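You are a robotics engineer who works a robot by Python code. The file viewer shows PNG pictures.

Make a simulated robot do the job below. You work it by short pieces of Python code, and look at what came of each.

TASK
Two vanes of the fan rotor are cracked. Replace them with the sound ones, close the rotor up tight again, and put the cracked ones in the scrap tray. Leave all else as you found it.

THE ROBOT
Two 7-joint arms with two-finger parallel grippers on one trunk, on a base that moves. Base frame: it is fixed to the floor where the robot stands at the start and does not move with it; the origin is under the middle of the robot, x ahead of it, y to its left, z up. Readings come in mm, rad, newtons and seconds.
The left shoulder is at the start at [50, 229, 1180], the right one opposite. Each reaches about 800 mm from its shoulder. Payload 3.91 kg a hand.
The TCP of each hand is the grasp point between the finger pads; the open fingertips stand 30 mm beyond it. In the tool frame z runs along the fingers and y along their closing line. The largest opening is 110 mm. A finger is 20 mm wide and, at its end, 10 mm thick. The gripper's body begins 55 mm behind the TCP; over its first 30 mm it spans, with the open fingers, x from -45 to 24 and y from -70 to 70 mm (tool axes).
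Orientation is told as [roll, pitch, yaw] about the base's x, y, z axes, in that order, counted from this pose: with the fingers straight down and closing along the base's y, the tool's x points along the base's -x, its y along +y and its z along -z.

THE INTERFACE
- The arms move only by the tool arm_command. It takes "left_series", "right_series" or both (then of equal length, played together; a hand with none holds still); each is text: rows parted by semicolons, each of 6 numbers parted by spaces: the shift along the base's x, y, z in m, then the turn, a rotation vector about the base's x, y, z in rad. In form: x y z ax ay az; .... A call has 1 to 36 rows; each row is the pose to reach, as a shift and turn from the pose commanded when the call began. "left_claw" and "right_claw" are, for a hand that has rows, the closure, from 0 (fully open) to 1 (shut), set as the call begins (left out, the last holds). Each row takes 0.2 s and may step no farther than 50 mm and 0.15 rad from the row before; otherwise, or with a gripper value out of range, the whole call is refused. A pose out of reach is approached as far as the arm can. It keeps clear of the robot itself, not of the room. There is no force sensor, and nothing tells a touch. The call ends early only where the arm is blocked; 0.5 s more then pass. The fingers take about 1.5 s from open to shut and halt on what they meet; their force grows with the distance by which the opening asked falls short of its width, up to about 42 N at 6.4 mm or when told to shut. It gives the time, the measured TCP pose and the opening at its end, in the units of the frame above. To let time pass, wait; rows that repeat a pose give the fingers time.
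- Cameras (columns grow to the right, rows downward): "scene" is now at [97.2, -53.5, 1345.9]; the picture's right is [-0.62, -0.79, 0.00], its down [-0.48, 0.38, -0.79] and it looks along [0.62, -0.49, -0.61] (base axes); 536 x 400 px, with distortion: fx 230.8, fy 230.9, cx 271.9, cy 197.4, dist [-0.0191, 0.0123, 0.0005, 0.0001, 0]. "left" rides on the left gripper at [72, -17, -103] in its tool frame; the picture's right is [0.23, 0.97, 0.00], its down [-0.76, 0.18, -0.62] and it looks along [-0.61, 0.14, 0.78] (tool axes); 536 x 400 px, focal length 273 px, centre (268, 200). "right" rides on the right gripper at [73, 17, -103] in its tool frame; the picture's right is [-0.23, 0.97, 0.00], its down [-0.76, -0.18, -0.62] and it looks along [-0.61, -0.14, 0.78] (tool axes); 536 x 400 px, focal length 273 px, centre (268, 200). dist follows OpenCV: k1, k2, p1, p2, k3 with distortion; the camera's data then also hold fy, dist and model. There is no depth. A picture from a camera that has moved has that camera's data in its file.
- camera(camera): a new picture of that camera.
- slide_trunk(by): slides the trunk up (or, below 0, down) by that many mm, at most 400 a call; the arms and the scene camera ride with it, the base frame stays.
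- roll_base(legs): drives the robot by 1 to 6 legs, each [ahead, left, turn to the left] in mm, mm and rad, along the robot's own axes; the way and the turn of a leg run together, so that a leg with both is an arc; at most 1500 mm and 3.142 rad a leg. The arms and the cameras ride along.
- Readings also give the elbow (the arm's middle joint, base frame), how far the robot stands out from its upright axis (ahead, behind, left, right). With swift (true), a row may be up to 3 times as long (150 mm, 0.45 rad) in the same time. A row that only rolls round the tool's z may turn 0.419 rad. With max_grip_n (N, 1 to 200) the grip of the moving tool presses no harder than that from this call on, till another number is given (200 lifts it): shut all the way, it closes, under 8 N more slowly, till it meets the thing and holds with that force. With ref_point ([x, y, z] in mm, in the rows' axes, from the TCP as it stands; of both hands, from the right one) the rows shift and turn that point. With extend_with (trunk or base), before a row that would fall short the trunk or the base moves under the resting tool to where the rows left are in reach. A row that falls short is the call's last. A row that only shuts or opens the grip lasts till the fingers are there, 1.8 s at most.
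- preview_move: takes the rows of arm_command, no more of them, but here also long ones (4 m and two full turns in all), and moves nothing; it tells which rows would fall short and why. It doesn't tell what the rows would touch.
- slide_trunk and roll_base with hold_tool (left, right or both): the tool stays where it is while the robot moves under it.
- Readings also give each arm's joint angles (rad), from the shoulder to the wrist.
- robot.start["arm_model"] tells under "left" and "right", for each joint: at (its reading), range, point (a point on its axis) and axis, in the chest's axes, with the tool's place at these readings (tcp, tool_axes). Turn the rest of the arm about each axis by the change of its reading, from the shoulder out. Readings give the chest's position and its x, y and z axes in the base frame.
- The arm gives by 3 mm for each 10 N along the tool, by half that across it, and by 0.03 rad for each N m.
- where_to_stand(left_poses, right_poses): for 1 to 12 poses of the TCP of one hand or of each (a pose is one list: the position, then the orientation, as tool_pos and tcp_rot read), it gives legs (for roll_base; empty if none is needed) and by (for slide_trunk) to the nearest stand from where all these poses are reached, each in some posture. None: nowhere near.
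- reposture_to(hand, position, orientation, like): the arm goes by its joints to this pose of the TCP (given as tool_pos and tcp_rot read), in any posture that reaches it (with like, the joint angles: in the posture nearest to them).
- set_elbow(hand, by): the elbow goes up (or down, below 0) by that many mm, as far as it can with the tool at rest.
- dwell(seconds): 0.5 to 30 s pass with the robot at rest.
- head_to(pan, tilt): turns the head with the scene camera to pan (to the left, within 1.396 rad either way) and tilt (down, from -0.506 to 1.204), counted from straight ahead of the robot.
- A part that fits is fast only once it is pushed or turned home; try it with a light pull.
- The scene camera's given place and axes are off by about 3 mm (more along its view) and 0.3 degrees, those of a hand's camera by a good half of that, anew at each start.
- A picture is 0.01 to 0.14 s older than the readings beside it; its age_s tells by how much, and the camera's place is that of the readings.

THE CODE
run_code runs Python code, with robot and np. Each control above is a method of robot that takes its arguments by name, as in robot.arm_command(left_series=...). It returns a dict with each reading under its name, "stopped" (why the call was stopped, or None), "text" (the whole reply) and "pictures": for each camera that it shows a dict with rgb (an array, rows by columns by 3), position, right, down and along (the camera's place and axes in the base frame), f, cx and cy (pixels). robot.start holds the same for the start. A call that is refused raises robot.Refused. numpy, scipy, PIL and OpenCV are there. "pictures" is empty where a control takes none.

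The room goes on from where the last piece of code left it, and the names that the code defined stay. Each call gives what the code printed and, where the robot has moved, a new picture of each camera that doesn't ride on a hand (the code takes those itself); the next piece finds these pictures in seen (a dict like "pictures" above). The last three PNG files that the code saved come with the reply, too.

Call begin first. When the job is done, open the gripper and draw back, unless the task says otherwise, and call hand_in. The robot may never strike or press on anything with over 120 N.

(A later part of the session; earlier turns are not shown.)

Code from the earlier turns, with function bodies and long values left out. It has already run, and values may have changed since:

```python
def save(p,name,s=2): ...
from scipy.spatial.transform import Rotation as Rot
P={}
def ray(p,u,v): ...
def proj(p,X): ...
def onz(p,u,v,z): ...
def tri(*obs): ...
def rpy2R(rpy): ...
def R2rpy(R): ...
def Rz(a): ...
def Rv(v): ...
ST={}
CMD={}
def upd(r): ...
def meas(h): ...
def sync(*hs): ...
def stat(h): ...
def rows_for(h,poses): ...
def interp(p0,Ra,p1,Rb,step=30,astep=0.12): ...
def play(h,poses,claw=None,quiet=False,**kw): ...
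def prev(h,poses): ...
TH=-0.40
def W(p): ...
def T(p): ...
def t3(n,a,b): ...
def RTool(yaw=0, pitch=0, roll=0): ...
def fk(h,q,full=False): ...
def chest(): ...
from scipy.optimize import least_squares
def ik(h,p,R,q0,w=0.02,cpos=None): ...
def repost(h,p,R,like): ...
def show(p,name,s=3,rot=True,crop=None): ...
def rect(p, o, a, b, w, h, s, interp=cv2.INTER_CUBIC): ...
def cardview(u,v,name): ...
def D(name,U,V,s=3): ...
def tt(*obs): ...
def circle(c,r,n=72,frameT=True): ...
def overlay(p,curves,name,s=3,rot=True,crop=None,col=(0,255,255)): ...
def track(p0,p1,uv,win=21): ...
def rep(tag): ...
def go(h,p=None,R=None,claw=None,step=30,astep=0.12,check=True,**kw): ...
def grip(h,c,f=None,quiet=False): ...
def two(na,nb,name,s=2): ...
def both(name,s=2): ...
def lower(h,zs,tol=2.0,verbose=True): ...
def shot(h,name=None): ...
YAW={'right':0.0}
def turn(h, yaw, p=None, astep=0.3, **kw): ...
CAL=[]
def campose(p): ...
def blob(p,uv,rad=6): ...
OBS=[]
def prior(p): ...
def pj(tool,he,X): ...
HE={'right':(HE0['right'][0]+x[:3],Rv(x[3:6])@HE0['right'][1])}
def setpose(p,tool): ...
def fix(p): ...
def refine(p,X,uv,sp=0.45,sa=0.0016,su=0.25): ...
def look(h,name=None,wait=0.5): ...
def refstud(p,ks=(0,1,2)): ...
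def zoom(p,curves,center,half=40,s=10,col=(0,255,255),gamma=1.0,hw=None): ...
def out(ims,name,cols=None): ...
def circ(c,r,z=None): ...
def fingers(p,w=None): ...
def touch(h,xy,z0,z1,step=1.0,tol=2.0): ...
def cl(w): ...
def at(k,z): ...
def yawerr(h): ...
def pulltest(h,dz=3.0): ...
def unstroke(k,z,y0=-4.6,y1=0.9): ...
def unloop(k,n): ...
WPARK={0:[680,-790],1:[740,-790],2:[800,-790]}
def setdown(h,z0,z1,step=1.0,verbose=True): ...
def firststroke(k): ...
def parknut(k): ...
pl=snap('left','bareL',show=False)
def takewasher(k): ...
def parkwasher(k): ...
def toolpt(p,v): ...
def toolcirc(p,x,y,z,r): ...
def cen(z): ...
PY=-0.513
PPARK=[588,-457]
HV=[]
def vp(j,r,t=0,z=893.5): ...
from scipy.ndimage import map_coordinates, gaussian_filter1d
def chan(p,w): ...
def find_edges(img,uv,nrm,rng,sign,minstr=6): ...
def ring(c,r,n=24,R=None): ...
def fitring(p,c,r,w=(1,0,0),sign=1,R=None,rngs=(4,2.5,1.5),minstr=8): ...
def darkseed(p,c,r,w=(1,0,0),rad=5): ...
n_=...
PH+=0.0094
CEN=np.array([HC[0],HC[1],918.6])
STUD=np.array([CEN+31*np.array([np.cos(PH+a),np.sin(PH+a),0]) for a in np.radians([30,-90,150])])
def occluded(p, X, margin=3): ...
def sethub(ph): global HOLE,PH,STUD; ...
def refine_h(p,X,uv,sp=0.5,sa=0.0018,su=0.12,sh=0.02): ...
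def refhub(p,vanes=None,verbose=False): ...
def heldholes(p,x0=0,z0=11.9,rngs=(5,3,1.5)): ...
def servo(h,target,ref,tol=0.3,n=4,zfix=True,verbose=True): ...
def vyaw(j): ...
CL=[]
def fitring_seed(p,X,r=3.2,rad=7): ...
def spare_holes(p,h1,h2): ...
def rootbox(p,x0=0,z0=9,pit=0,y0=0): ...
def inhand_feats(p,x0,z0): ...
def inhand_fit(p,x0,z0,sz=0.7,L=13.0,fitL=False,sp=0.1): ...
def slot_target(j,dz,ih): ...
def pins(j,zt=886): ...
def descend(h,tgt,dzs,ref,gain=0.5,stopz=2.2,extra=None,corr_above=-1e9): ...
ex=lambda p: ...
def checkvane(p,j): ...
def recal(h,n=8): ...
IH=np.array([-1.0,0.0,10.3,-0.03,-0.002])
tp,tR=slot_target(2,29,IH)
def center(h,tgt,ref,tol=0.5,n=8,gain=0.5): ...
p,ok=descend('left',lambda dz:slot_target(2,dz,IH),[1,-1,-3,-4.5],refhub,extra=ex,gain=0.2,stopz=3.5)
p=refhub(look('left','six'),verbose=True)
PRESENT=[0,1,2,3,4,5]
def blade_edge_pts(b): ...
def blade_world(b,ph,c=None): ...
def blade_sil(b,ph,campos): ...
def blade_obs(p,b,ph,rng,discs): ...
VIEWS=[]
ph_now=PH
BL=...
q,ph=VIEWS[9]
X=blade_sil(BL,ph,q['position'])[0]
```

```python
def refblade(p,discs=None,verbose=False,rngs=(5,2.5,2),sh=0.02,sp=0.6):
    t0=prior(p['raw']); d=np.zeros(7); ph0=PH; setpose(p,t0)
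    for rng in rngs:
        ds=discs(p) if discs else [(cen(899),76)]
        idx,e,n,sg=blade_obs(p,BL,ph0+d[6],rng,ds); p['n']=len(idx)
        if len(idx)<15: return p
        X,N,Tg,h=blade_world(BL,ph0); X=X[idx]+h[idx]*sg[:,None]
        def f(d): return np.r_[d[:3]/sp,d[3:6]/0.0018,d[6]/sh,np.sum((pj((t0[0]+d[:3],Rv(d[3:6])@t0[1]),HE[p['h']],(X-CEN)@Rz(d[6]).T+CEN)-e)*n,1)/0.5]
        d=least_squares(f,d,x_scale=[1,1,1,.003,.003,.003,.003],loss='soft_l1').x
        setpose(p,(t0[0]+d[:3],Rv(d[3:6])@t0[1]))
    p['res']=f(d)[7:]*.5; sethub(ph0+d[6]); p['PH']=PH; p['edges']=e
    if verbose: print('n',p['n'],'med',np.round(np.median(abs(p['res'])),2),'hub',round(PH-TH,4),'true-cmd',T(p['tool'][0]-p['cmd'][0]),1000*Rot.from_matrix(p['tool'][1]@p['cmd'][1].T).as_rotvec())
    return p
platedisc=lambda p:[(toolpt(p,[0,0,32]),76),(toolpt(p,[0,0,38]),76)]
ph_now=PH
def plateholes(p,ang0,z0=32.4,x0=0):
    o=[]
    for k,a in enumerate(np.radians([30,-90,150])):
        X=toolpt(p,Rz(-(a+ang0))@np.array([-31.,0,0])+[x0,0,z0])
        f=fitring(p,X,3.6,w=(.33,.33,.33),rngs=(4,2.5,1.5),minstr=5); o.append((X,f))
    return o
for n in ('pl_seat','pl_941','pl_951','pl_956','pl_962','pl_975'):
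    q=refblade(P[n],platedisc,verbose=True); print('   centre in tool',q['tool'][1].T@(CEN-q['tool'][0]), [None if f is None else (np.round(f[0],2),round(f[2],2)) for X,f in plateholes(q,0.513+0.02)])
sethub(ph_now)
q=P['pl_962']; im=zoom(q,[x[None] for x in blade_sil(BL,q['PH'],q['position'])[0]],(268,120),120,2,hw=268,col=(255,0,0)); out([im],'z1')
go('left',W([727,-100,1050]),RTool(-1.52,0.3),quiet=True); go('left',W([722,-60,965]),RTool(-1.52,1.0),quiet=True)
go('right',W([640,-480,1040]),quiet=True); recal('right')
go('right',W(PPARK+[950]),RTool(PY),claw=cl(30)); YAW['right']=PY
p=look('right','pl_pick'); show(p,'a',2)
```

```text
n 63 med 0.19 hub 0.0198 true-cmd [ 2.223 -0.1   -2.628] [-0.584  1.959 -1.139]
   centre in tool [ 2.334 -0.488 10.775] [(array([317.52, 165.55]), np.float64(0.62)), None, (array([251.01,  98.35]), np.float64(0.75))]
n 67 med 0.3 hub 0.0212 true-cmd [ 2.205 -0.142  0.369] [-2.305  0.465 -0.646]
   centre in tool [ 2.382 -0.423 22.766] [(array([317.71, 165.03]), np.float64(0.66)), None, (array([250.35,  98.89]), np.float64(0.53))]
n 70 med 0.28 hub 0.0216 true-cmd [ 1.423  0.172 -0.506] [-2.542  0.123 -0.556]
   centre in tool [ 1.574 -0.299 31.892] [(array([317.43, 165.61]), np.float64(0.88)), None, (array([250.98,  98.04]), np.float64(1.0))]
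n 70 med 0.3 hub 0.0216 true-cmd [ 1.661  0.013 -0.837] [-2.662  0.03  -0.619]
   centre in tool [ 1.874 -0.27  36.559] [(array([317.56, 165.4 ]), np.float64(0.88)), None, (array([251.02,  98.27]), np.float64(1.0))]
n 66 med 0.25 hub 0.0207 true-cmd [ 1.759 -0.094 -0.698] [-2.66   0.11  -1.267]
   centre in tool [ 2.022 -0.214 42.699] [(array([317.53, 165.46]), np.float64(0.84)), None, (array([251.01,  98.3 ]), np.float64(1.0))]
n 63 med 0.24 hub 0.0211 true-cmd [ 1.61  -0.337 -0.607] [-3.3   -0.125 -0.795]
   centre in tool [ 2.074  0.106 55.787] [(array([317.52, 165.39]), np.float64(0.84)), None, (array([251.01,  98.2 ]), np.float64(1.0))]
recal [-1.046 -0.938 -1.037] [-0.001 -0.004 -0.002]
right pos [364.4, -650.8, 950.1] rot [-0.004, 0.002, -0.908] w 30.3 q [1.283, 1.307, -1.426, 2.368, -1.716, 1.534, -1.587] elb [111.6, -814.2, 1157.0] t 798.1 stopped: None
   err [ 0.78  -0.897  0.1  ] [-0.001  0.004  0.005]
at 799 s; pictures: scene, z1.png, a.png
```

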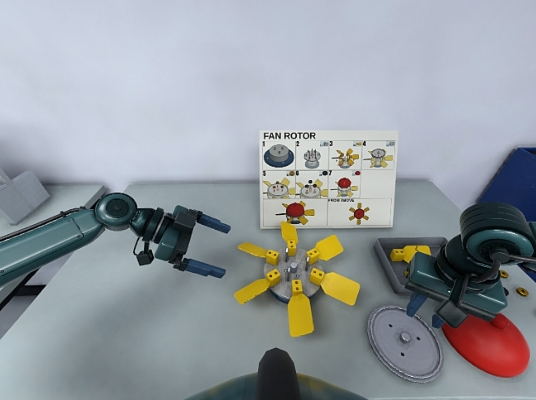

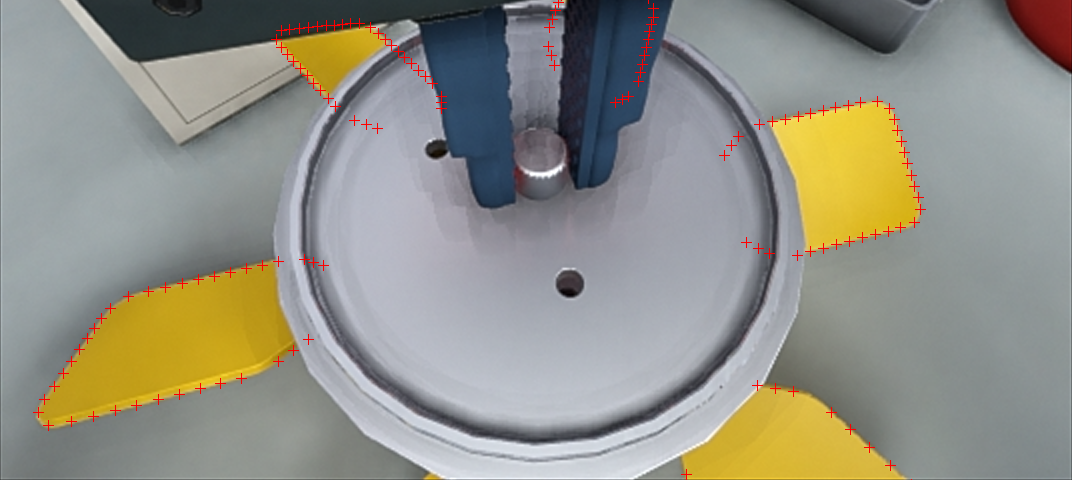

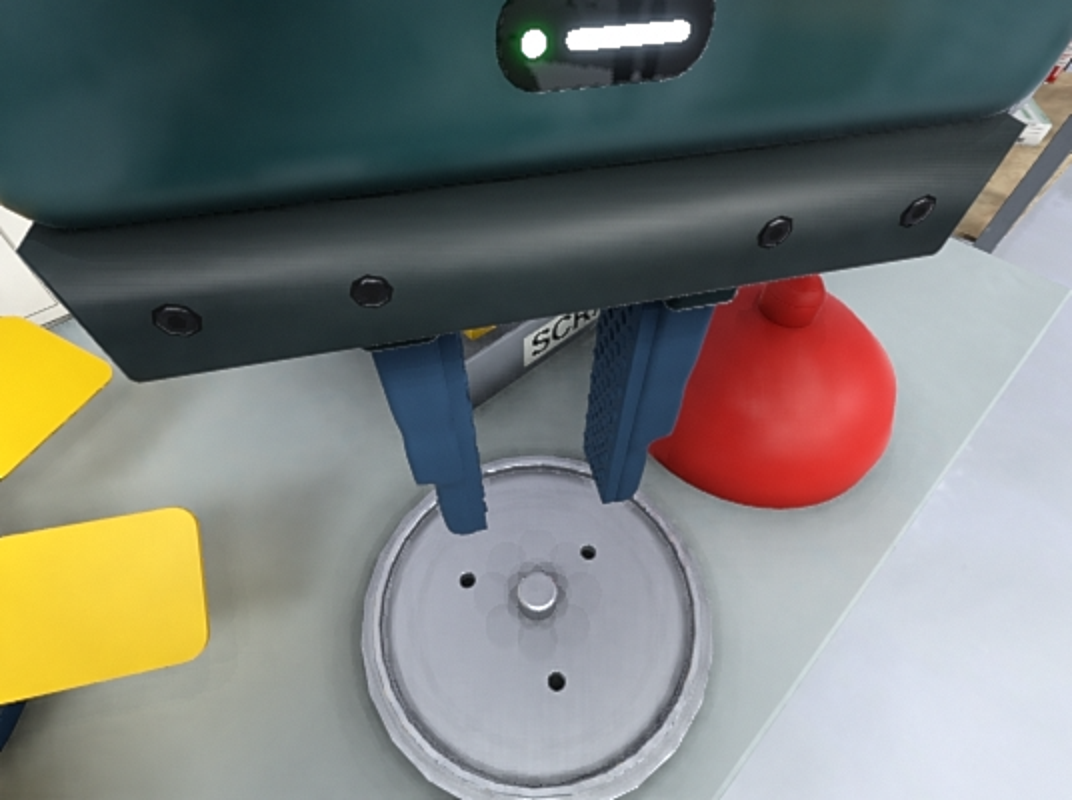

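```python
I0=(np.zeros(3),np.eye(3))
def plate_inhand(p,z0=32.0,sz=0.5):
    hs=plateholes(p,0.533); obs=[(k,f[0]) for k,(X,f) in enumerate(hs) if f is not None and f[2]>0.6 and k!=1]
    def f(x):
        return np.r_[np.concatenate([(pj(I0,HE['right'],Rz(-(np.radians([30,-90,150][k])+x[3]))@np.array([-31.,0,0])+x[:3])[0]-uv)/0.1 for k,uv in obs]),(x[2]-z0)/sz]
    s=least_squares(f,[0,0,z0,0.533]); return s.x,len(obs),np.round(f(s.x)[:-1]*.1,2)
print('ref',plate_inhand(P['pl_962']),plate_inhand(P['pl_962'],sz=5))
ZP=826.0
def parkholes(p,guess):
    o=[]
    for X in guess:
        f=fitring(p,X,3.6,w=(.33,.33,.33),rngs=(4,2.5,1.5),minstr=5); o.append(None if f is None or f[2]<0.5 else onz(p,*f[0],ZP))
    return o
gs=[onz(*D('pl_pick',U,V,2),ZP) for U,V in [(467,580),(588,552),(557,681)]]
hs=parkholes(P['pl_pick'],gs); c=np.mean(hs,0); print(T(c),np.linalg.norm(hs-c,axis=1),[np.degrees(np.arctan2(*T(h-c)[[1,0]])) for h in hs])
go('right',[c[0],c[1],885],quiet=True,step=15); p=look('right'); hs2=parkholes(p,hs); print([None if h is None else T(h-g) for h,g in zip(hs2,hs)],T(p['tool'][0]-p['cmd'][0]))
go('right',[c[0],c[1],858.5],quiet=True,step=8); p=look('right'); print(plate_inhand(p))
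out([zoom(q,[],(275,135),60,5,hw=70) for q in (p,P['pl_park_open'])],'z1')
```

```text
ref (array([ 1.696, -0.098, 31.804,  0.536]), 2, array([-0.01, -0.01,  0.01,  0.01])) (array([ 1.71 , -0.097, 31.769,  0.536]), 2, array([-0., -0.,  0.,  0.]))
[ 588.14  -457.173  826.   ] [30.971 30.958 31.049] [np.float64(30.965703221959718), np.float64(-88.85419100249854), np.float64(151.07552205817714)]
[None, None, array([-0.234, -0.331,  0.   ])] [0.139 0.237 0.887]
(array([ 0.884, -0.007, 32.   ,  0.523]), 1, array([-0., -0.]))
at 802 s; pictures: scene, z1.png
```

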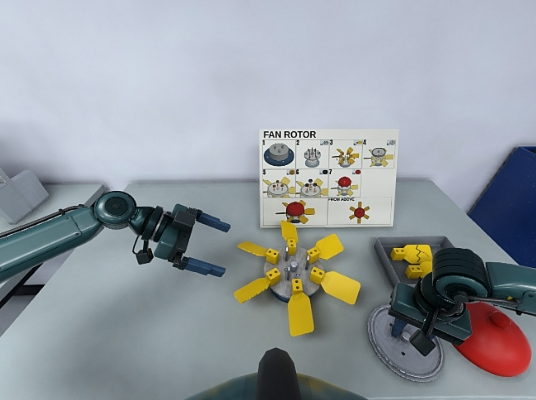

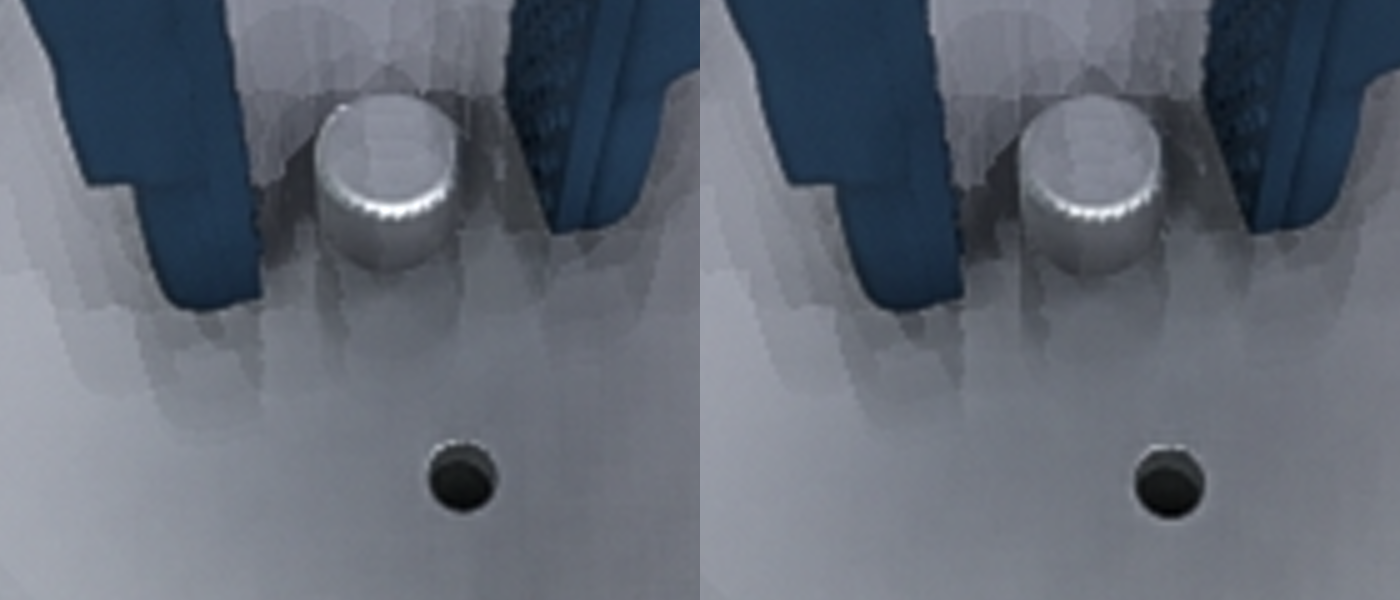

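```python
grip('right',1.0)
go('right',[c[0],c[1],900],quiet=True,step=8); p=look('right'); print(plate_inhand(p,sz=2))
go('right',[c[0],c[1],1000],quiet=True,step=15); go('right',cen(1000),quiet=True,step=15)
p=look('right'); PI_,n_,_=plate_inhand(p,sz=2); print(PI_,n_)
def plate_target(dz):
    Rt=RTool(PH-TH-PI_[3]); return cen(900.0+dz)-Rt@PI_[:3],Rt
tp,tR=plate_target(40); go('right',tp,tR,quiet=True,step=10)
rb=lambda p: refblade(p,platedisc)
p=refblade(look('right'),platedisc,verbose=True)
tp,tR=plate_target(29); go('right',tp-(p['tool'][0]-p['cmd'][0]),Rot.from_matrix(p['cmd'][1]@p['tool'][1].T).as_matrix()@tR,quiet=True,step=6)
p,ok=center('right',lambda:plate_target(29),rb,tol=0.4); print(Rot.from_matrix(plate_target(29)[1]@p['tool'][1].T).as_rotvec(),plate_inhand(p,sz=2))
pl=look('left')
out([zoom(q,[],(280,135),60,4,hw=70) for q in (p,P['pl_962'])]+[zoom(q,[],cen(912),60,4,hw=70) for q in (pl,P['pl_962L'])],'z1',2)
```

```text
right width 15.1 err [-0.421  0.274  0.2  ] None
Traceback (most recent call last):
  File "code81", line 3, in <module>
    go('right',[c[0],c[1],900],quiet=True,step=8); p=look('right'); print(plate_inhand(p,sz=2))
                                                                          ~~~~~~~~~~~~^^^^^^^^
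  File "code80", line 7, in plate_inhand
    s=least_squares(f,[0,0,z0,0.533]); return s.x,len(obs),np.round(f(s.x)[:-1]*.1,2)
  File "code80", line 6, in f
    return np.r_[np.concatenate([(pj(I0,HE['right'],Rz(-(np.radians([30,-90,150][k])+x[3]))@np.array([-31.,0,0])+x[:3])[0]-uv)/0.1 for k,uv in obs]),(x[2]-z0)/sz]
                 ~~~~~~~~~~~~~~^^^^^^^^^^^^^^^^^^^^^^^^^^^^^^^^^^^^^^^^^^^^^^^^^^^^^^^^^^^^^^^^^^^^^^^^^^^^^^^^^^^^^^^^^^^^^^^^^^^^^^^^^^^^^^^^^^^^^
ValueError: need at least one array to concatenate
at 805 s; pictures: scene
```

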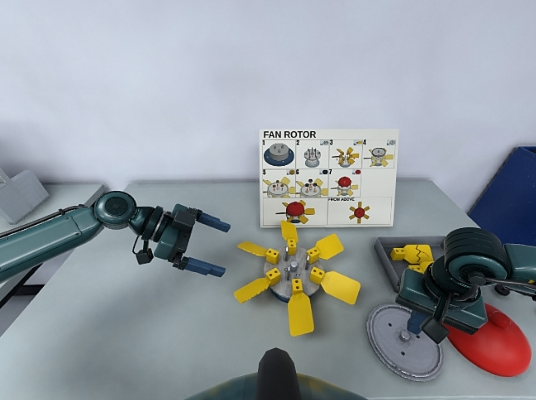

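```python
stat('right'); show(p,'a',2)
```

```text
right pos [363.0, -650.1, 901.0] rot [-0.003, 0.005, -0.909] w 0.0 q [1.246, 1.285, -1.566, 2.328, -1.847, 1.417, -1.58] elb [121.5, -815.3, 1142.8] t 805.0 stopped: None
at 805 s; pictures: a.png
```

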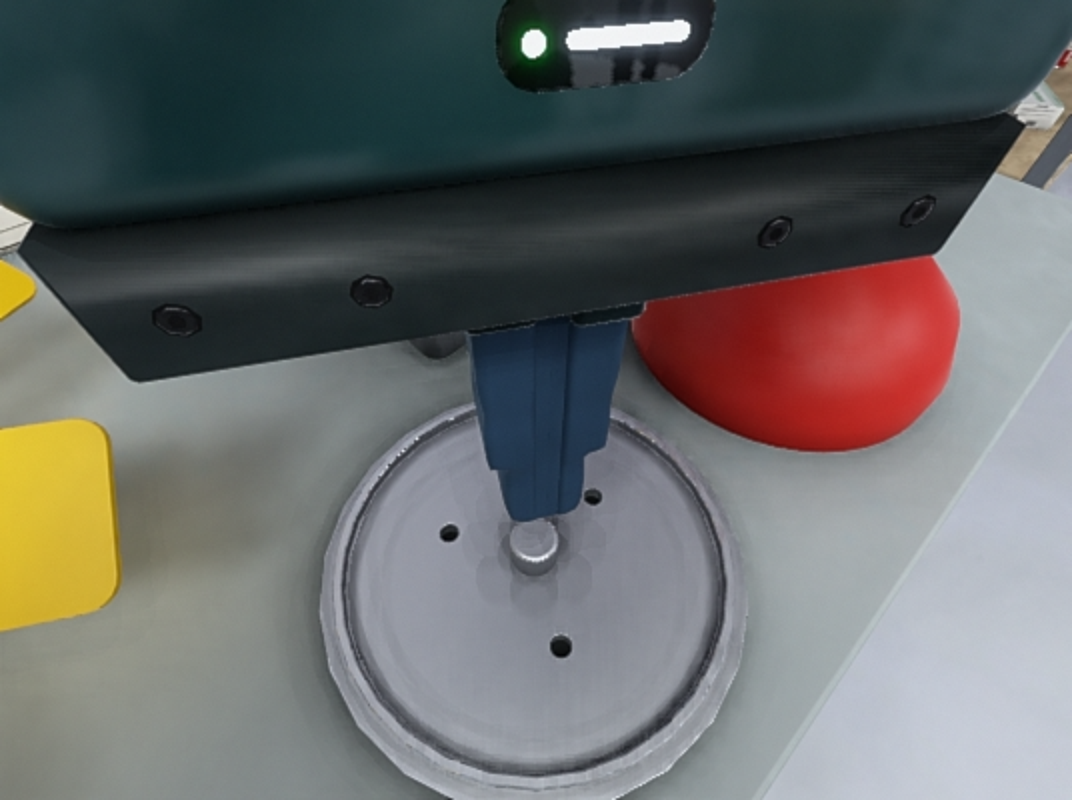

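```python
gs=[onz(p,536-U/2,400-V/2,ZP) for U,V in [(449,533),(592,496),(561,646)]]
hs3=parkholes(p,gs); print([None if h is None else T(h-g) for h,g in zip(hs3,hs)])
grip('right',cl(30)); go('right',[c[0],c[1],945],quiet=True); p=look('right')
hs=parkholes(p,[h if h is not None else g for h,g in zip(hs3,gs)]); c=np.mean(hs,0); print(T(c),np.linalg.norm(hs-c,axis=1),[np.degrees(np.arctan2(*T(h-c)[[1,0]])) for h in hs])
go('right',[c[0],c[1],875],quiet=True,step=15); go('right',[c[0],c[1],857.5],quiet=True,step=6); p=look('right'); print(T(meas('right')[0]-CMD['right'][0]))
grip('right',1.0); p1=look('right',wait=1.0); print(ST['right_grip_width'],plate_inhand(p1,31,sz=2))
for z in (859.5,862,865,869):
    go('right',[c[0],c[1],z],quiet=True); q=look('right'); print(z,ST['right_grip_width'],round(meas('right')[0][2]-z,1),plate_inhand(q,31,sz=2))
out([zoom(x,[],(275,135),60,5,hw=60) for x in (p,p1,q)],'z1')
```

```text
[array([-1.096,  1.822,  0.   ]), array([0.56 , 0.801, 0.   ]), array([-1.013, -0.187,  0.   ])]
right width 30.3 err [-0.634 -0.25   1.   ] None
[ 589.001 -456.039  826.   ] [30.958 30.951 30.997] [np.float64(33.10833843959182), np.float64(-86.80102207619709), np.float64(153.16636071612078)]
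[-0.003  0.224  0.8  ]
right width 15.2 err [-0.148  0.054  0.9  ] None
15.1 (array([ 1.294, -0.049, 32.411,  0.565]), 2, array([ 0.,  0., -0., -0.]))
859.5 15.1 -1.1 (array([ 1.283, -0.05 , 32.433,  0.565]), 2, array([ 0.,  0., -0., -0.]))
862 15.1 -2.0 (array([ 1.29 , -0.047, 32.373,  0.566]), 2, array([ 0.,  0., -0., -0.]))
865 15.1 -0.7 (array([ 1.293, -0.061, 32.36 ,  0.566]), 2, array([ 0.,  0., -0., -0.]))
869 15.1 -0.2 (array([ 1.295, -0.065, 32.351,  0.566]), 2, array([ 0.,  0., -0., -0.]))
at 816 s; pictures: scene, z1.png
```

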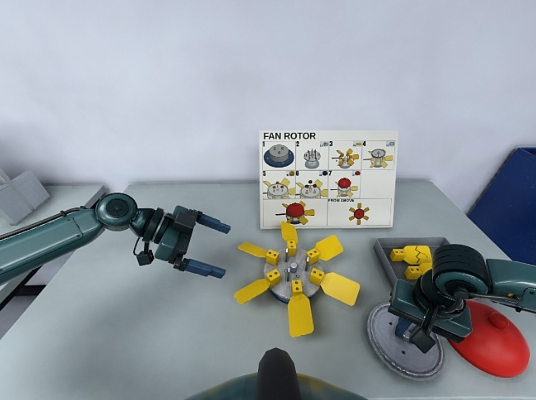

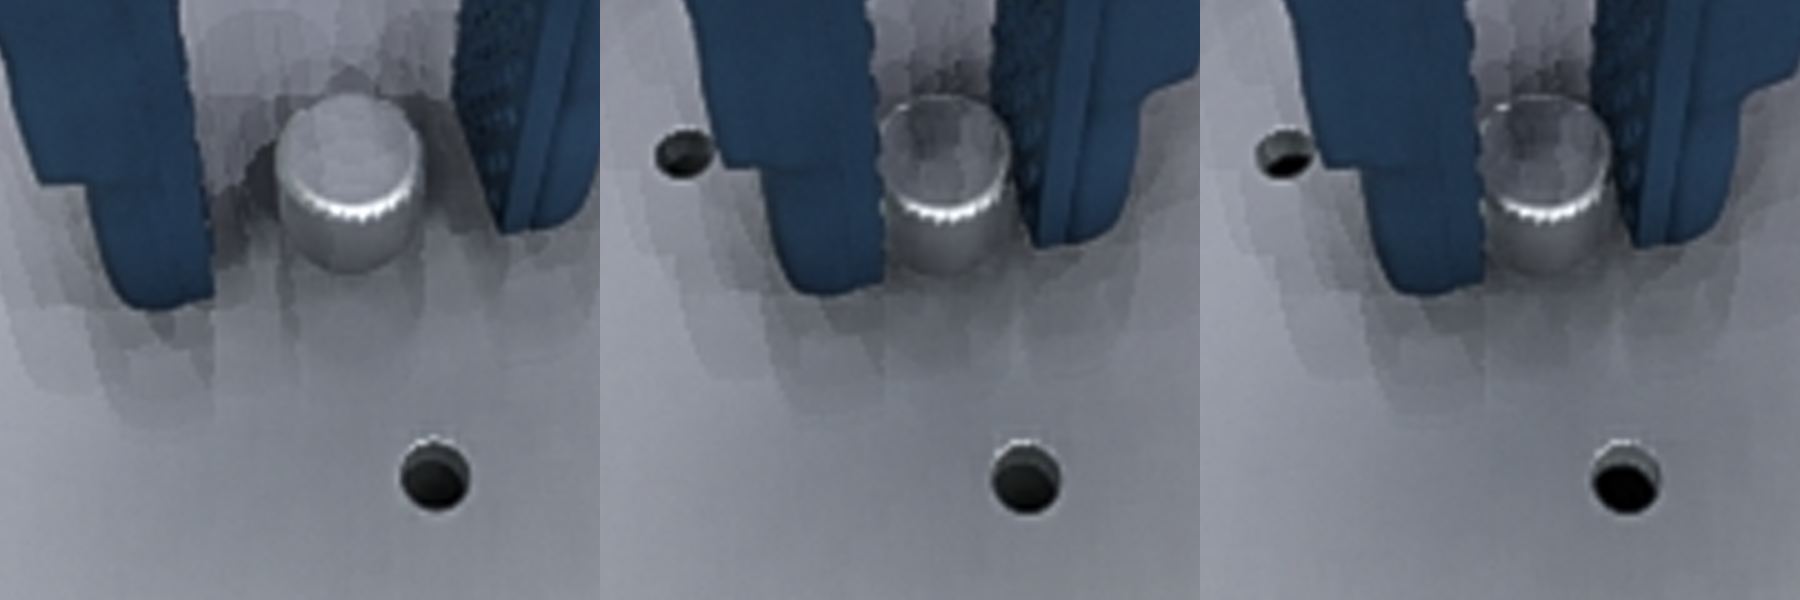

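```python
q=look('right',wait=3); print(ST['right_grip_width'],plate_inhand(q,31,sz=2))
for z in (880,895,920,950,985):
    go('right',[c[0],c[1],z],quiet=True,step=4); q=look('right'); print(z,ST['right_grip_width'],plate_inhand(q,31,sz=2)[0])
go('right',cen(985),quiet=True,step=8)
p=look('right'); PI_,n_,_=plate_inhand(p,sz=2); print(PI_,n_)
def plate_target(dz):
    Rt=RTool(PH-TH-PI_[3]); return cen(900.0+dz)-Rt@PI_[:3],Rt
tp,tR=plate_target(40); go('right',tp,tR,quiet=True,step=5)
rb=lambda p: refblade(p,platedisc)
p=refblade(look('right'),platedisc,verbose=True)
tp,tR=plate_target(29); go('right',tp-(p['tool'][0]-p['cmd'][0]),Rot.from_matrix(p['cmd'][1]@p['tool'][1].T).as_matrix()@tR,quiet=True,step=4)
p,ok=center('right',lambda:plate_target(29),rb,tol=0.4); print(Rot.from_matrix(plate_target(29)[1]@p['tool'][1].T).as_rotvec(),plate_inhand(p,sz=2))
pl=look('left')
out([zoom(q,[],(280,135),60,4,hw=70) for q in (p,P['pl_962'])]+[zoom(q,[],cen(912),60,4,hw=70) for q in (pl,P['pl_962L'])],'z1',2)
```

```text
15.1 (array([ 1.297, -0.065, 32.353,  0.566]), 2, array([ 0.,  0., -0., -0.]))
880 15.1 [ 1.316 -0.074 32.314  0.566]
895 15.1 [ 1.387 -0.071 32.239  0.565]
920 15.1 [ 1.444 -0.083 32.254  0.566]
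950 15.1 [ 0.855 -0.831 31.     0.616]
985 15.1 [ 0.92  -0.762 31.     0.612]
[ 1.314 -0.049 32.545  0.565] 2
n 66 med 0.23 hub 0.0194 true-cmd [ 0.821  1.309 -0.311] [-0.509  6.592  4.875]
  center 69 [-0.238  0.291  0.597]
[-0.     0.003  0.005] (array([ 1.274, -0.059, 32.486,  0.566]), 2, array([ 0.,  0., -0., -0.]))
at 840 s; pictures: scene, z1.png
```

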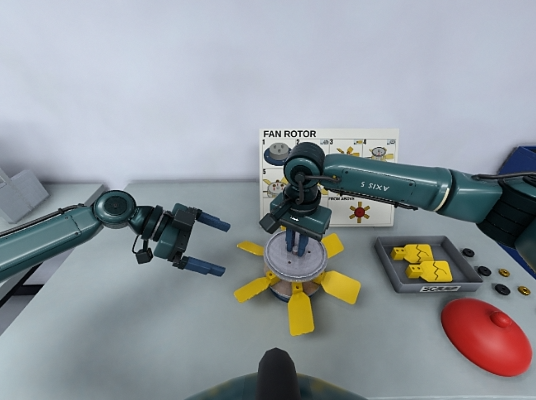

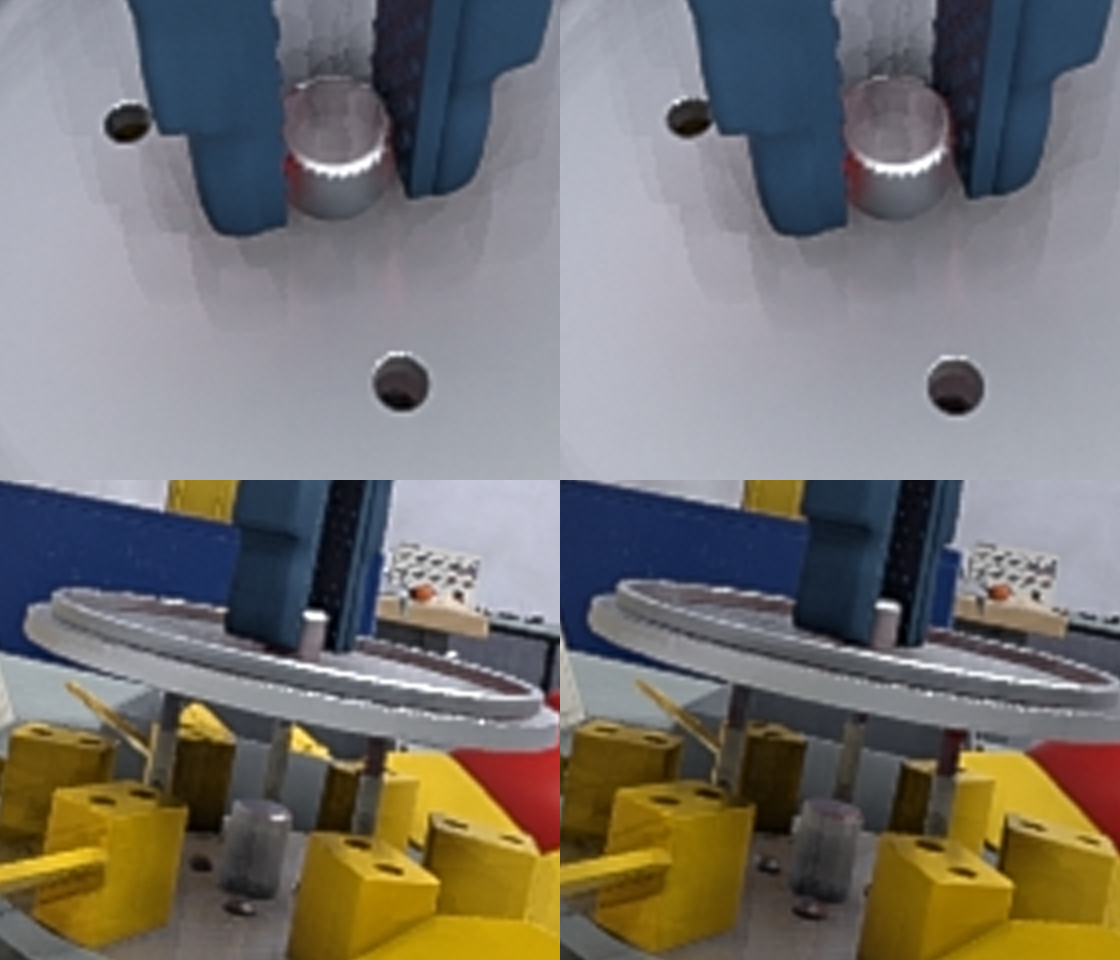

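```python
def exp_(p):
    try: return plate_inhand(p,32.4,sz=1)[0]
    except Exception as e: return None
p,ok=descend('right',plate_target,[29,27.5,26,24.5,23,21.5,20,18],rb,extra=exp_,gain=0.4,stopz=1.8)
pl=look('left')
out([zoom(p,[],(280,135),60,4,hw=70),zoom(pl,[],cen(912),60,4,hw=70)],'z1',2)
```

```text
29 n 69 err [-0.215  0.178  0.549] hub 0.0207 meas-cmd z -0.5 [ 1.27  -0.061 32.494  0.566]
27.5 n 70 err [0.598 0.182 0.057] hub 0.021 meas-cmd z -0.9 [ 1.285 -0.061 32.469  0.566]
26 n 70 err [ 0.558  0.262 -0.444] hub 0.0209 meas-cmd z -0.3 [ 1.294 -0.054 32.448  0.566]
24.5 n 71 err [0.473 0.371 0.057] hub 0.0211 meas-cmd z -0.7 [ 1.299 -0.065 32.471  0.566]
23 n 70 err [-0.61   0.328 -0.508] hub 0.0208 meas-cmd z 0.5 [ 1.281 -0.059 32.518  0.566]
21.5 n 69 err [ 0.332  0.368 -0.978] hub 0.0207 meas-cmd z -0.1 [ 1.279 -0.055 32.57   0.565]
20 n 70 err [ 0.166  0.386 -0.54 ] hub 0.0203 meas-cmd z 0.6 [ 1.25  -0.038 32.668  0.567]
18 n 71 err [-0.738  0.325 -0.593] hub 0.0208 meas-cmd z 0.1 [ 1.247 -0.056 32.654  0.566]
at 848 s; pictures: scene, z1.png
```

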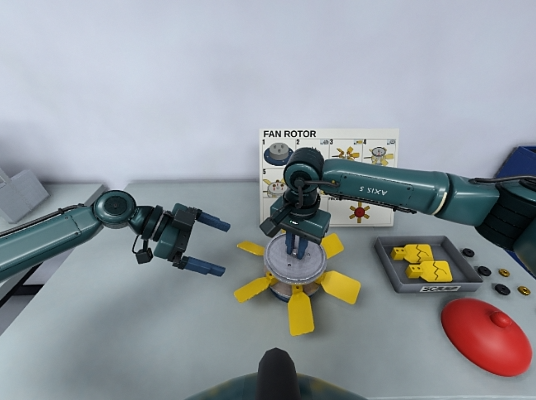

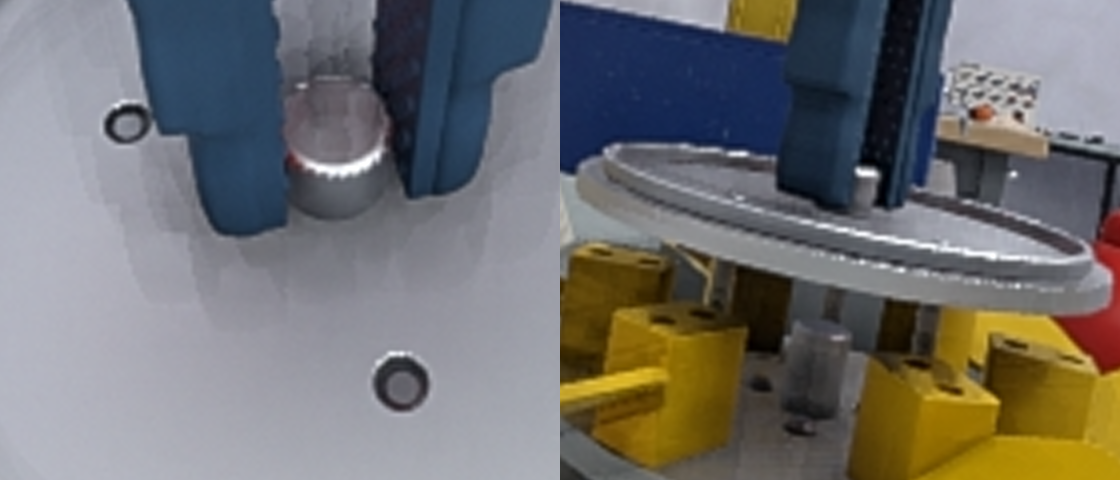

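```python
p,ok=descend('right',plate_target,[18,15,12,9,6,3,1,-1,-3,-5],rb,extra=exp_,gain=0.25,stopz=3.3)
go('right',CMD['right'][0]+[0,0,3],quiet=True); grip('right',cl(26))
go('right',cen(975),quiet=True,step=8); turn('right',0.0,claw=0.0); go('right',cen(965),quiet=True)
p=refblade(look('right','pl_on'),verbose=True); pl=look('left')
cur=[]
for k in range(3): cur+=[circ(STUD[k],2.2),circ(STUD[k],3.6,900)]
cur+=[circ(CEN,8,913),circ(CEN,8,900)]
out([zoom(p,cur,CEN-[0,0,10],60,6,hw=70),zoom(pl,[],cen(895),60,6,hw=70)],'z1')
```

```text
18 n 71 err [-0.741  0.347 -0.597] hub 0.0208 meas-cmd z 0.1 [ 1.244 -0.058 32.661  0.566]
15 n 70 err [ 0.114  0.373 -0.681] hub 0.0206 meas-cmd z -0.4 [ 1.326  0.015 32.4    0.566]
12 n 71 err [-0.69   0.366 -0.289] hub 0.0204 meas-cmd z -0.6 [ 1.216  0.038 32.4    0.576]
9 n 68 err [ 0.292  0.217 -0.221] hub 0.0201 meas-cmd z -1.1 None
6 n 69 err [ 0.168 -0.779 -0.31 ] hub 0.02 meas-cmd z -0.3 [ 1.246  0.028 32.4    0.57 ]
3 n 67 err [ 0.156 -0.712 -0.43 ] hub 0.0201 meas-cmd z 0.4 [ 1.33  -0.003 32.569  0.564]
1 n 65 err [-0.624  0.055 -0.578] hub 0.0198 meas-cmd z -0.2 [ 0.324 -0.564 32.4    0.608]
-1 n 65 err [-0.863  0.234 -0.056] hub 0.0204 meas-cmd z 0.9 [ 1.105 -0.066 32.712  0.57 ]
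-3 n 66 err [-1.014  0.264 -1.135] hub 0.0205 meas-cmd z 2.6 [ 1.107  0.001 32.928  0.571]
-5 n 66 err [-0.986  0.242 -3.143] hub 0.0207 meas-cmd z 4.6 [ 1.084 -0.024 32.955  0.572]
right width 26.1 err [-0.116  0.005  0.943] None
n 80 med 0.15 hub 0.0195 true-cmd [ 0.781  1.225 -2.37 ] [3.318 2.45  0.853]
at 863 s; pictures: scene, z1.png
```

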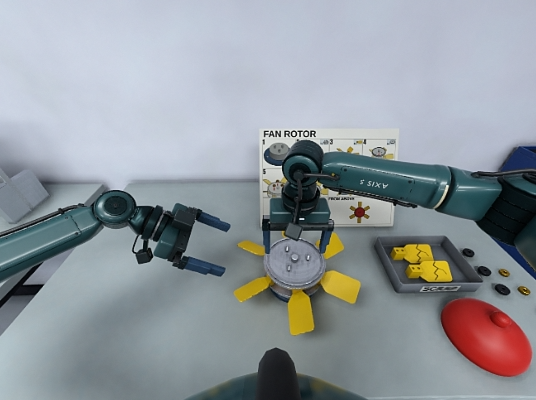

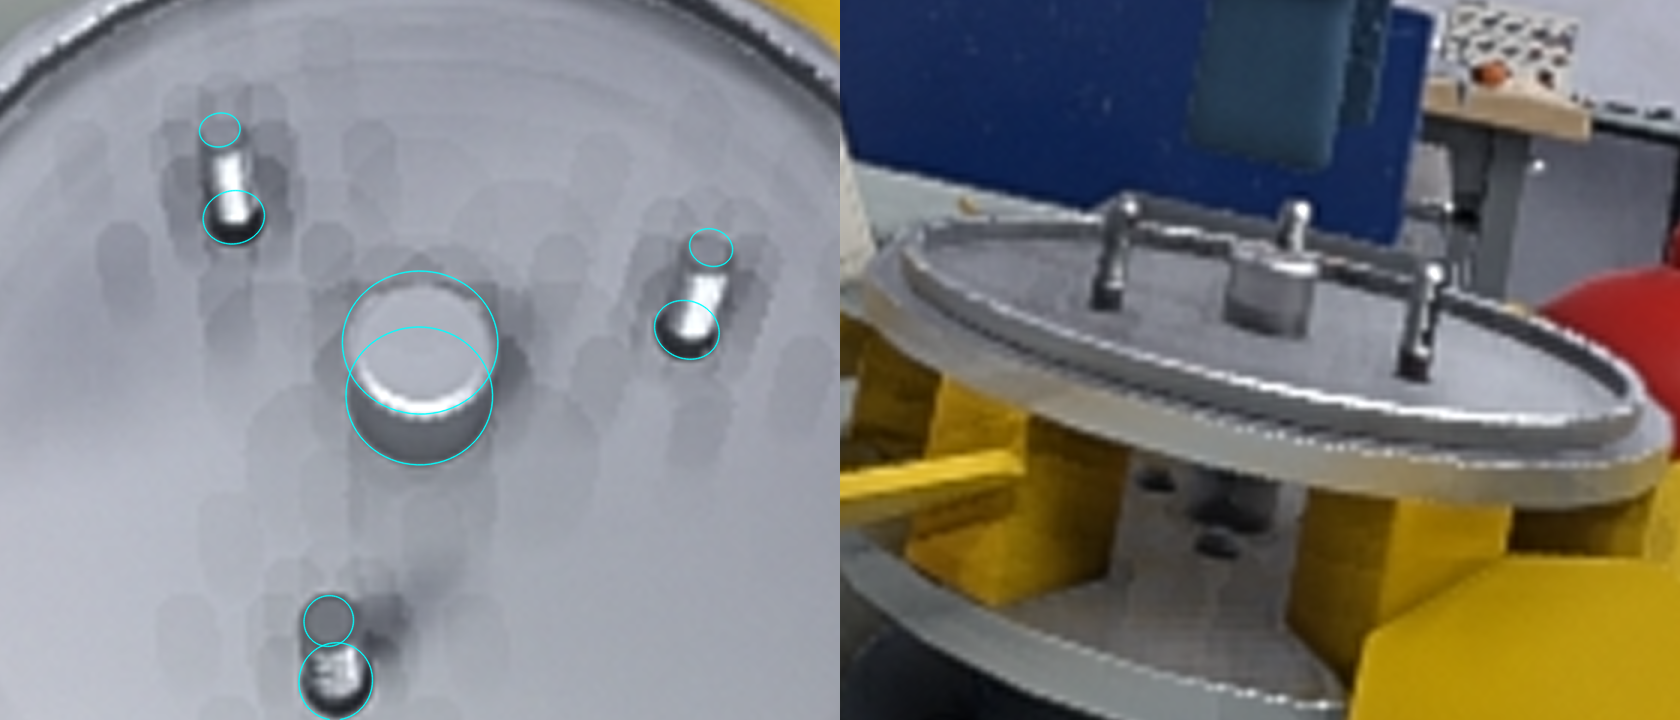

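```python
def cylfit(p,c,r,h,w,sign,inhand=False,rngs=(6,3,2),side=0.62,minstr=3):
    """c: centre of the top face (tool frame if inhand else base); returns fitted centre, radius bias, share of good edges"""
    img=chan(p,w); a=np.arange(48)*2*np.pi/48+0.05; u=np.stack([np.cos(a),np.sin(a),0*a],1)
    if inhand:
        u=u[abs(u[:,1])<side]; toW=lambda X:X@p['tool'][1].T+p['tool'][0]; dn=np.array([0,0,1.]); cam=HE[p['h']][0]
    else:
        toW=lambda X:X; dn=np.array([0,0,-1.]); cam=p['position']
    c=np.array(c,float); facing=np.sum((cam-(c+u*r))*u,1)>0
    def model(x): return proj(p,toW(c+[x[0],x[1],0]+u*(r+x[2])+np.outer(facing,dn)*h))
    x=np.zeros(3); tg=np.cross(u,dn)
    for rg in rngs:
        uv=model(x); X=c+[x[0],x[1],0]+u*r+np.outer(facing,dn)*h
        t=proj(p,toW(X+tg*0.2))-proj(p,toW(X)); t/=np.linalg.norm(t,axis=1)[:,None]; n=np.stack([t[:,1],-t[:,0]],1)
        n*=np.sign(np.sum(n*(proj(p,toW(X+u*0.2))-proj(p,toW(X))),1))[:,None]
        e,ok,st=find_edges(img,uv,n,rg,sign,minstr)
        f=lambda x: np.r_[np.sum((model(x)-e)*n,1)[ok]/0.4,x[2]/0.3,x[1]/(0.3 if inhand else 100)]
        x=least_squares(f,x,loss='cauchy').x
    return c+[x[0],x[1],0],round(x[2],2),round(float(np.sum(abs(f(x)[:-2]*.4)<0.7)/len(u)),2)
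YW=(0.5,0.5,-1); GR=(.33,.33,.33)
ph_now=PH
for k in range(3):
    for s_,dz in (('seat',0),('mid',14.5),('up',24.5)):
        q=P['w%d_%s'%(k,s_)]; sethub(TH+0.02); refblade(q); st=q['tool'][1].T@(np.array([STUD[k][0],STUD[k][1],908+dz])-q['tool'][0])
        print(k,s_,q['n'],'stud in tool',st,'washer',cylfit(q,[0,-0.1,st[2]],9.7,8,YW,-1,True))
sethub(ph_now)
def goover(xy,z,yaw=-0.8):
    go('right',[CMD['right'][0][0],CMD['right'][0][1],max(CMD['right'][0][2],990)],quiet=True,step=15)
    turn('right',yaw); go('right',[xy[0],xy[1],990],quiet=True); go('right',[xy[0],xy[1],z],quiet=True,step=20)
grip('right',cl(36),quiet=True)
goover(W(WPARK[1]+[0]),900)
p=look('right'); r_=cylfit(p,W(WPARK[1]+[828]),9.7,8,YW,-1); print(T(r_[0]),r_[1:])
out([zoom(p,[circ(r_[0],10),circ(r_[0],10,820),circ(r_[0],3.6)],r_[0],30,8)],'z1')
```

```text
0 seat 67 stud in tool [ 0.316  0.789 22.178] washer (array([-0.373, -0.434, 22.178]), np.float64(-1.63), 0.9)
0 mid 85 stud in tool [-0.243  0.686 22.12 ] washer (array([ 1.424,  0.278, 22.12 ]), np.float64(-0.43), 1.0)
0 up 85 stud in tool [-0.062  0.647 21.566] washer (array([ 1.53 ,  0.066, 21.566]), np.float64(-0.51), 1.0)
1 seat 67 stud in tool [ 1.434 -0.655 22.63 ] washer (array([ 0.871, -0.657, 22.63 ]), np.float64(-1.52), 0.7)
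1 mid 83 stud in tool [ 1.08  -0.578 21.147] washer (array([ 3.377,  0.468, 21.147]), np.float64(-0.64), 1.0)
1 up 85 stud in tool [-0.116 -0.266 20.977] washer (array([ 3.494,  0.675, 20.977]), np.float64(-0.64), 1.0)
2 seat 89 stud in tool [ 0.463  0.009 21.905] washer (array([ 0.657,  0.035, 21.905]), np.float64(-0.29), 0.95)
2 mid 92 stud in tool [ 1.126 -0.178 21.877] washer (array([ 1.001,  0.378, 21.877]), np.float64(-0.33), 1.0)
2 up 92 stud in tool [ 0.872 -0.202 21.72 ] washer (array([ 1.082,  0.331, 21.72 ]), np.float64(-0.44), 1.0)
[ 738.832 -789.319  828.   ] (np.float64(-0.68), 0.71)
at 872 s; pictures: scene, z1.png
```

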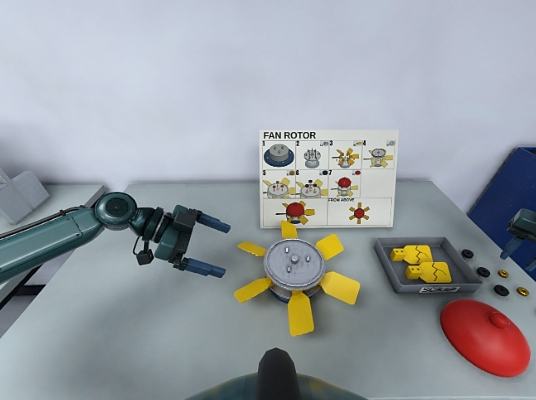

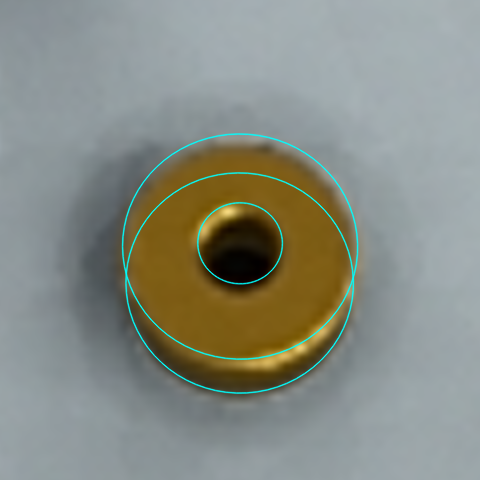

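```python
ims=[];ph_now=PH
for k in range(3):
    for s_ in ('seat','mid','up'):
        q=P['w%d_%s'%(k,s_)]; sethub(q['PH']); w=cylfit(q,[1,-0.1,22],9.5,8,YW,-1,True)[0]
        cur=[circ(STUD[k],2.2),circ(STUD[k],3.6,900),circ(CEN,8,913)]
        im=zoom(q,cur,toolpt(q,[4,0,26]),32,5); 
        im2=zoom(q,[toolcirc(q,w[0],w[1],22,9.5),toolcirc(q,w[0],w[1],30,9.5)],toolpt(q,[4,0,26]),32,5,col=(255,0,0))
        m=(im2[...,0]>200)&(im2[...,1]<60); im[m]=im2[m]; ims.append(im); print(k,s_,round(q['PH']-TH,4),T(q['tool'][0]-q['cmd'][0]),T(q['meas'][0]-q['cmd'][0]))
sethub(ph_now); out(ims,'z1',3)
```

```text
0 seat 0.0192 [ 0.415  0.283 -1.322] [-1.523 -0.283  0.4  ]
0 mid 0.0186 [-0.09   0.082 -1.38 ] [-1.169 -0.35   0.3  ]
0 up 0.018 [ 0.056  0.177 -1.935] [-0.95  -1.126 -0.3  ]
1 seat 0.0209 [ 0.985 -0.777 -0.871] [-0.339 -0.72   0.3  ]
1 mid 0.0214 [ 0.984 -0.456 -2.357] [ 0.295  0.091 -0.2  ]
1 up 0.0206 [ 0.65   0.745 -2.525] [-0.86   0.254  0.2  ]
2 seat 0.0193 [ 0.254  0.166 -1.596] [-0.428  1.136  1.1  ]
2 mid 0.0201 [ 0.92  -0.006 -1.625] [-0.577  0.204 -0.2  ]
2 up 0.0199 [ 0.69   0.143 -1.781] [-1.353 -0.015 -0.1  ]
at 872 s; pictures: z1.png
```

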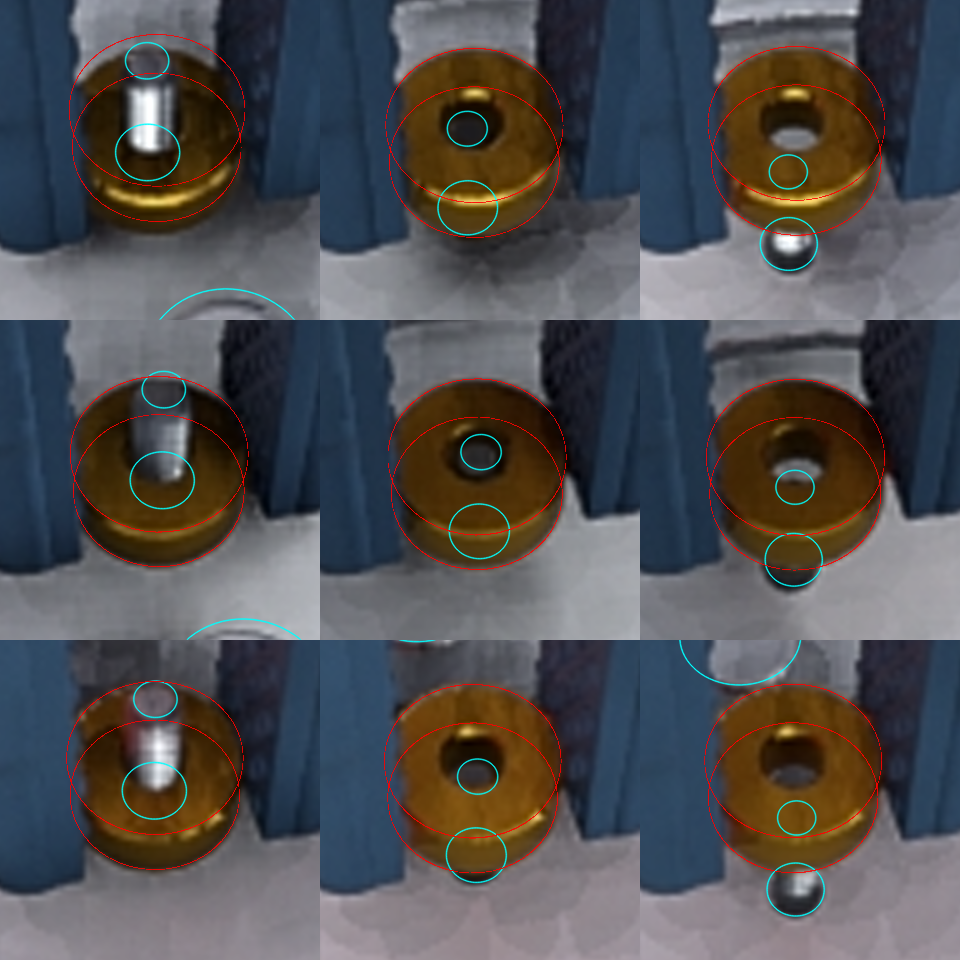

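```python
BL_loose=BL.copy(); ph_now=PH
pics=[P['w%d_%s'%(k,s_)] for k in range(3) for s_ in ('seat','mid','up')]+[P['bare0'],P['pl_on'],P['pl_pre'],P['u0'],P['u1'],P['u2'],P['u3']]+[fix(c_) for c_ in CAL[:11]]
for it in range(3):
    dz=[]
    for q in pics:
        sethub(q.get('PH',TH+0.015)); refblade(q); dz.append(q['tool'][0][2]-prior(q['raw'])[0][2])
    print(BL[7],np.mean(dz),np.std(dz)); BL[7]-=np.mean(dz)*1.15
sethub(ph_now); refblade(P['pl_on'],verbose=True)
# stud tip height from the nut-on pictures with blade-refined poses
ob=[(pics[16+i],k,uv) for i,k,uv,d_ in OBS if i<11 and d_<5.3]
for k in range(3):
    X,e=tri(*[(q,*uv) for q,kk,uv in ob if kk==k]); print(k,T(X),np.mean(e),np.mean([q['PH']-TH for q,kk,uv in ob]))
wc=r_[0]; V=[]
for y in (-0.8,-2.4,-3.9):
    turn('right',y,[wc[0],wc[1],885]) if y==-0.8 else turn('right',y); V.append(look('right'))
turn('right',-0.8)
hs=[fitring(q,wc,3.5,w=(1,1,0),rngs=(6,3,1.5),minstr=4) for q in V]; print(hs)
X,e=tri(*[(q,*f[0]) for q,f in zip(V,hs)]); print(T(X),e)
for h_ in (7,8):
    print(h_,[ (T(r[0]),r[1]) for r in [cylfit(q,[wc[0],wc[1],820+h_],9.5,h_,YW,-1) for q in V]])
```

```text
878.8172194572753 -1.9937263938881886 0.3282867685363769
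881.1100048102468 0.2498545390632806 0.3109194248001828
880.822672090324 -0.023736378588527833 0.3103663694689744
n 80 med 0.15 hub 0.0195 true-cmd [ 0.79  1.23 -0.36] [3.249 2.52  0.843]
0 [ 753.873 -221.317  919.226] 0.09 0.009711361624067005
1 [ 727.608 -267.914  919.201] 0.09 0.009711361624067005
2 [ 700.425 -221.867  919.294] 0.06363636363636363 0.009711361624067005
[(array([267.095, 135.155]), np.float64(-0.28748313519415697), np.float64(1.0)), (array([266.291, 136.452]), np.float64(0.07001432865608943), np.float64(1.0)), (array([267.358, 136.207]), np.float64(0.00397406106474792), np.float64(1.0))]
[ 739.022 -788.6    827.595] [0.3, 0.1, 0.2]
7 [(array([ 739.633, -788.859,  827.   ]), np.float64(0.06)), (array([ 737.69 , -789.494,  827.   ]), np.float64(-0.75)), (array([ 738.258, -787.509,  827.   ]), np.float64(-0.61))]
8 [(array([ 739.492, -788.636,  828.   ]), np.float64(-0.15)), (array([ 737.941, -789.415,  828.   ]), np.float64(-0.99)), (array([ 738.396, -787.746,  828.   ]), np.float64(-0.85))]
at 880 s; pictures: scene
```

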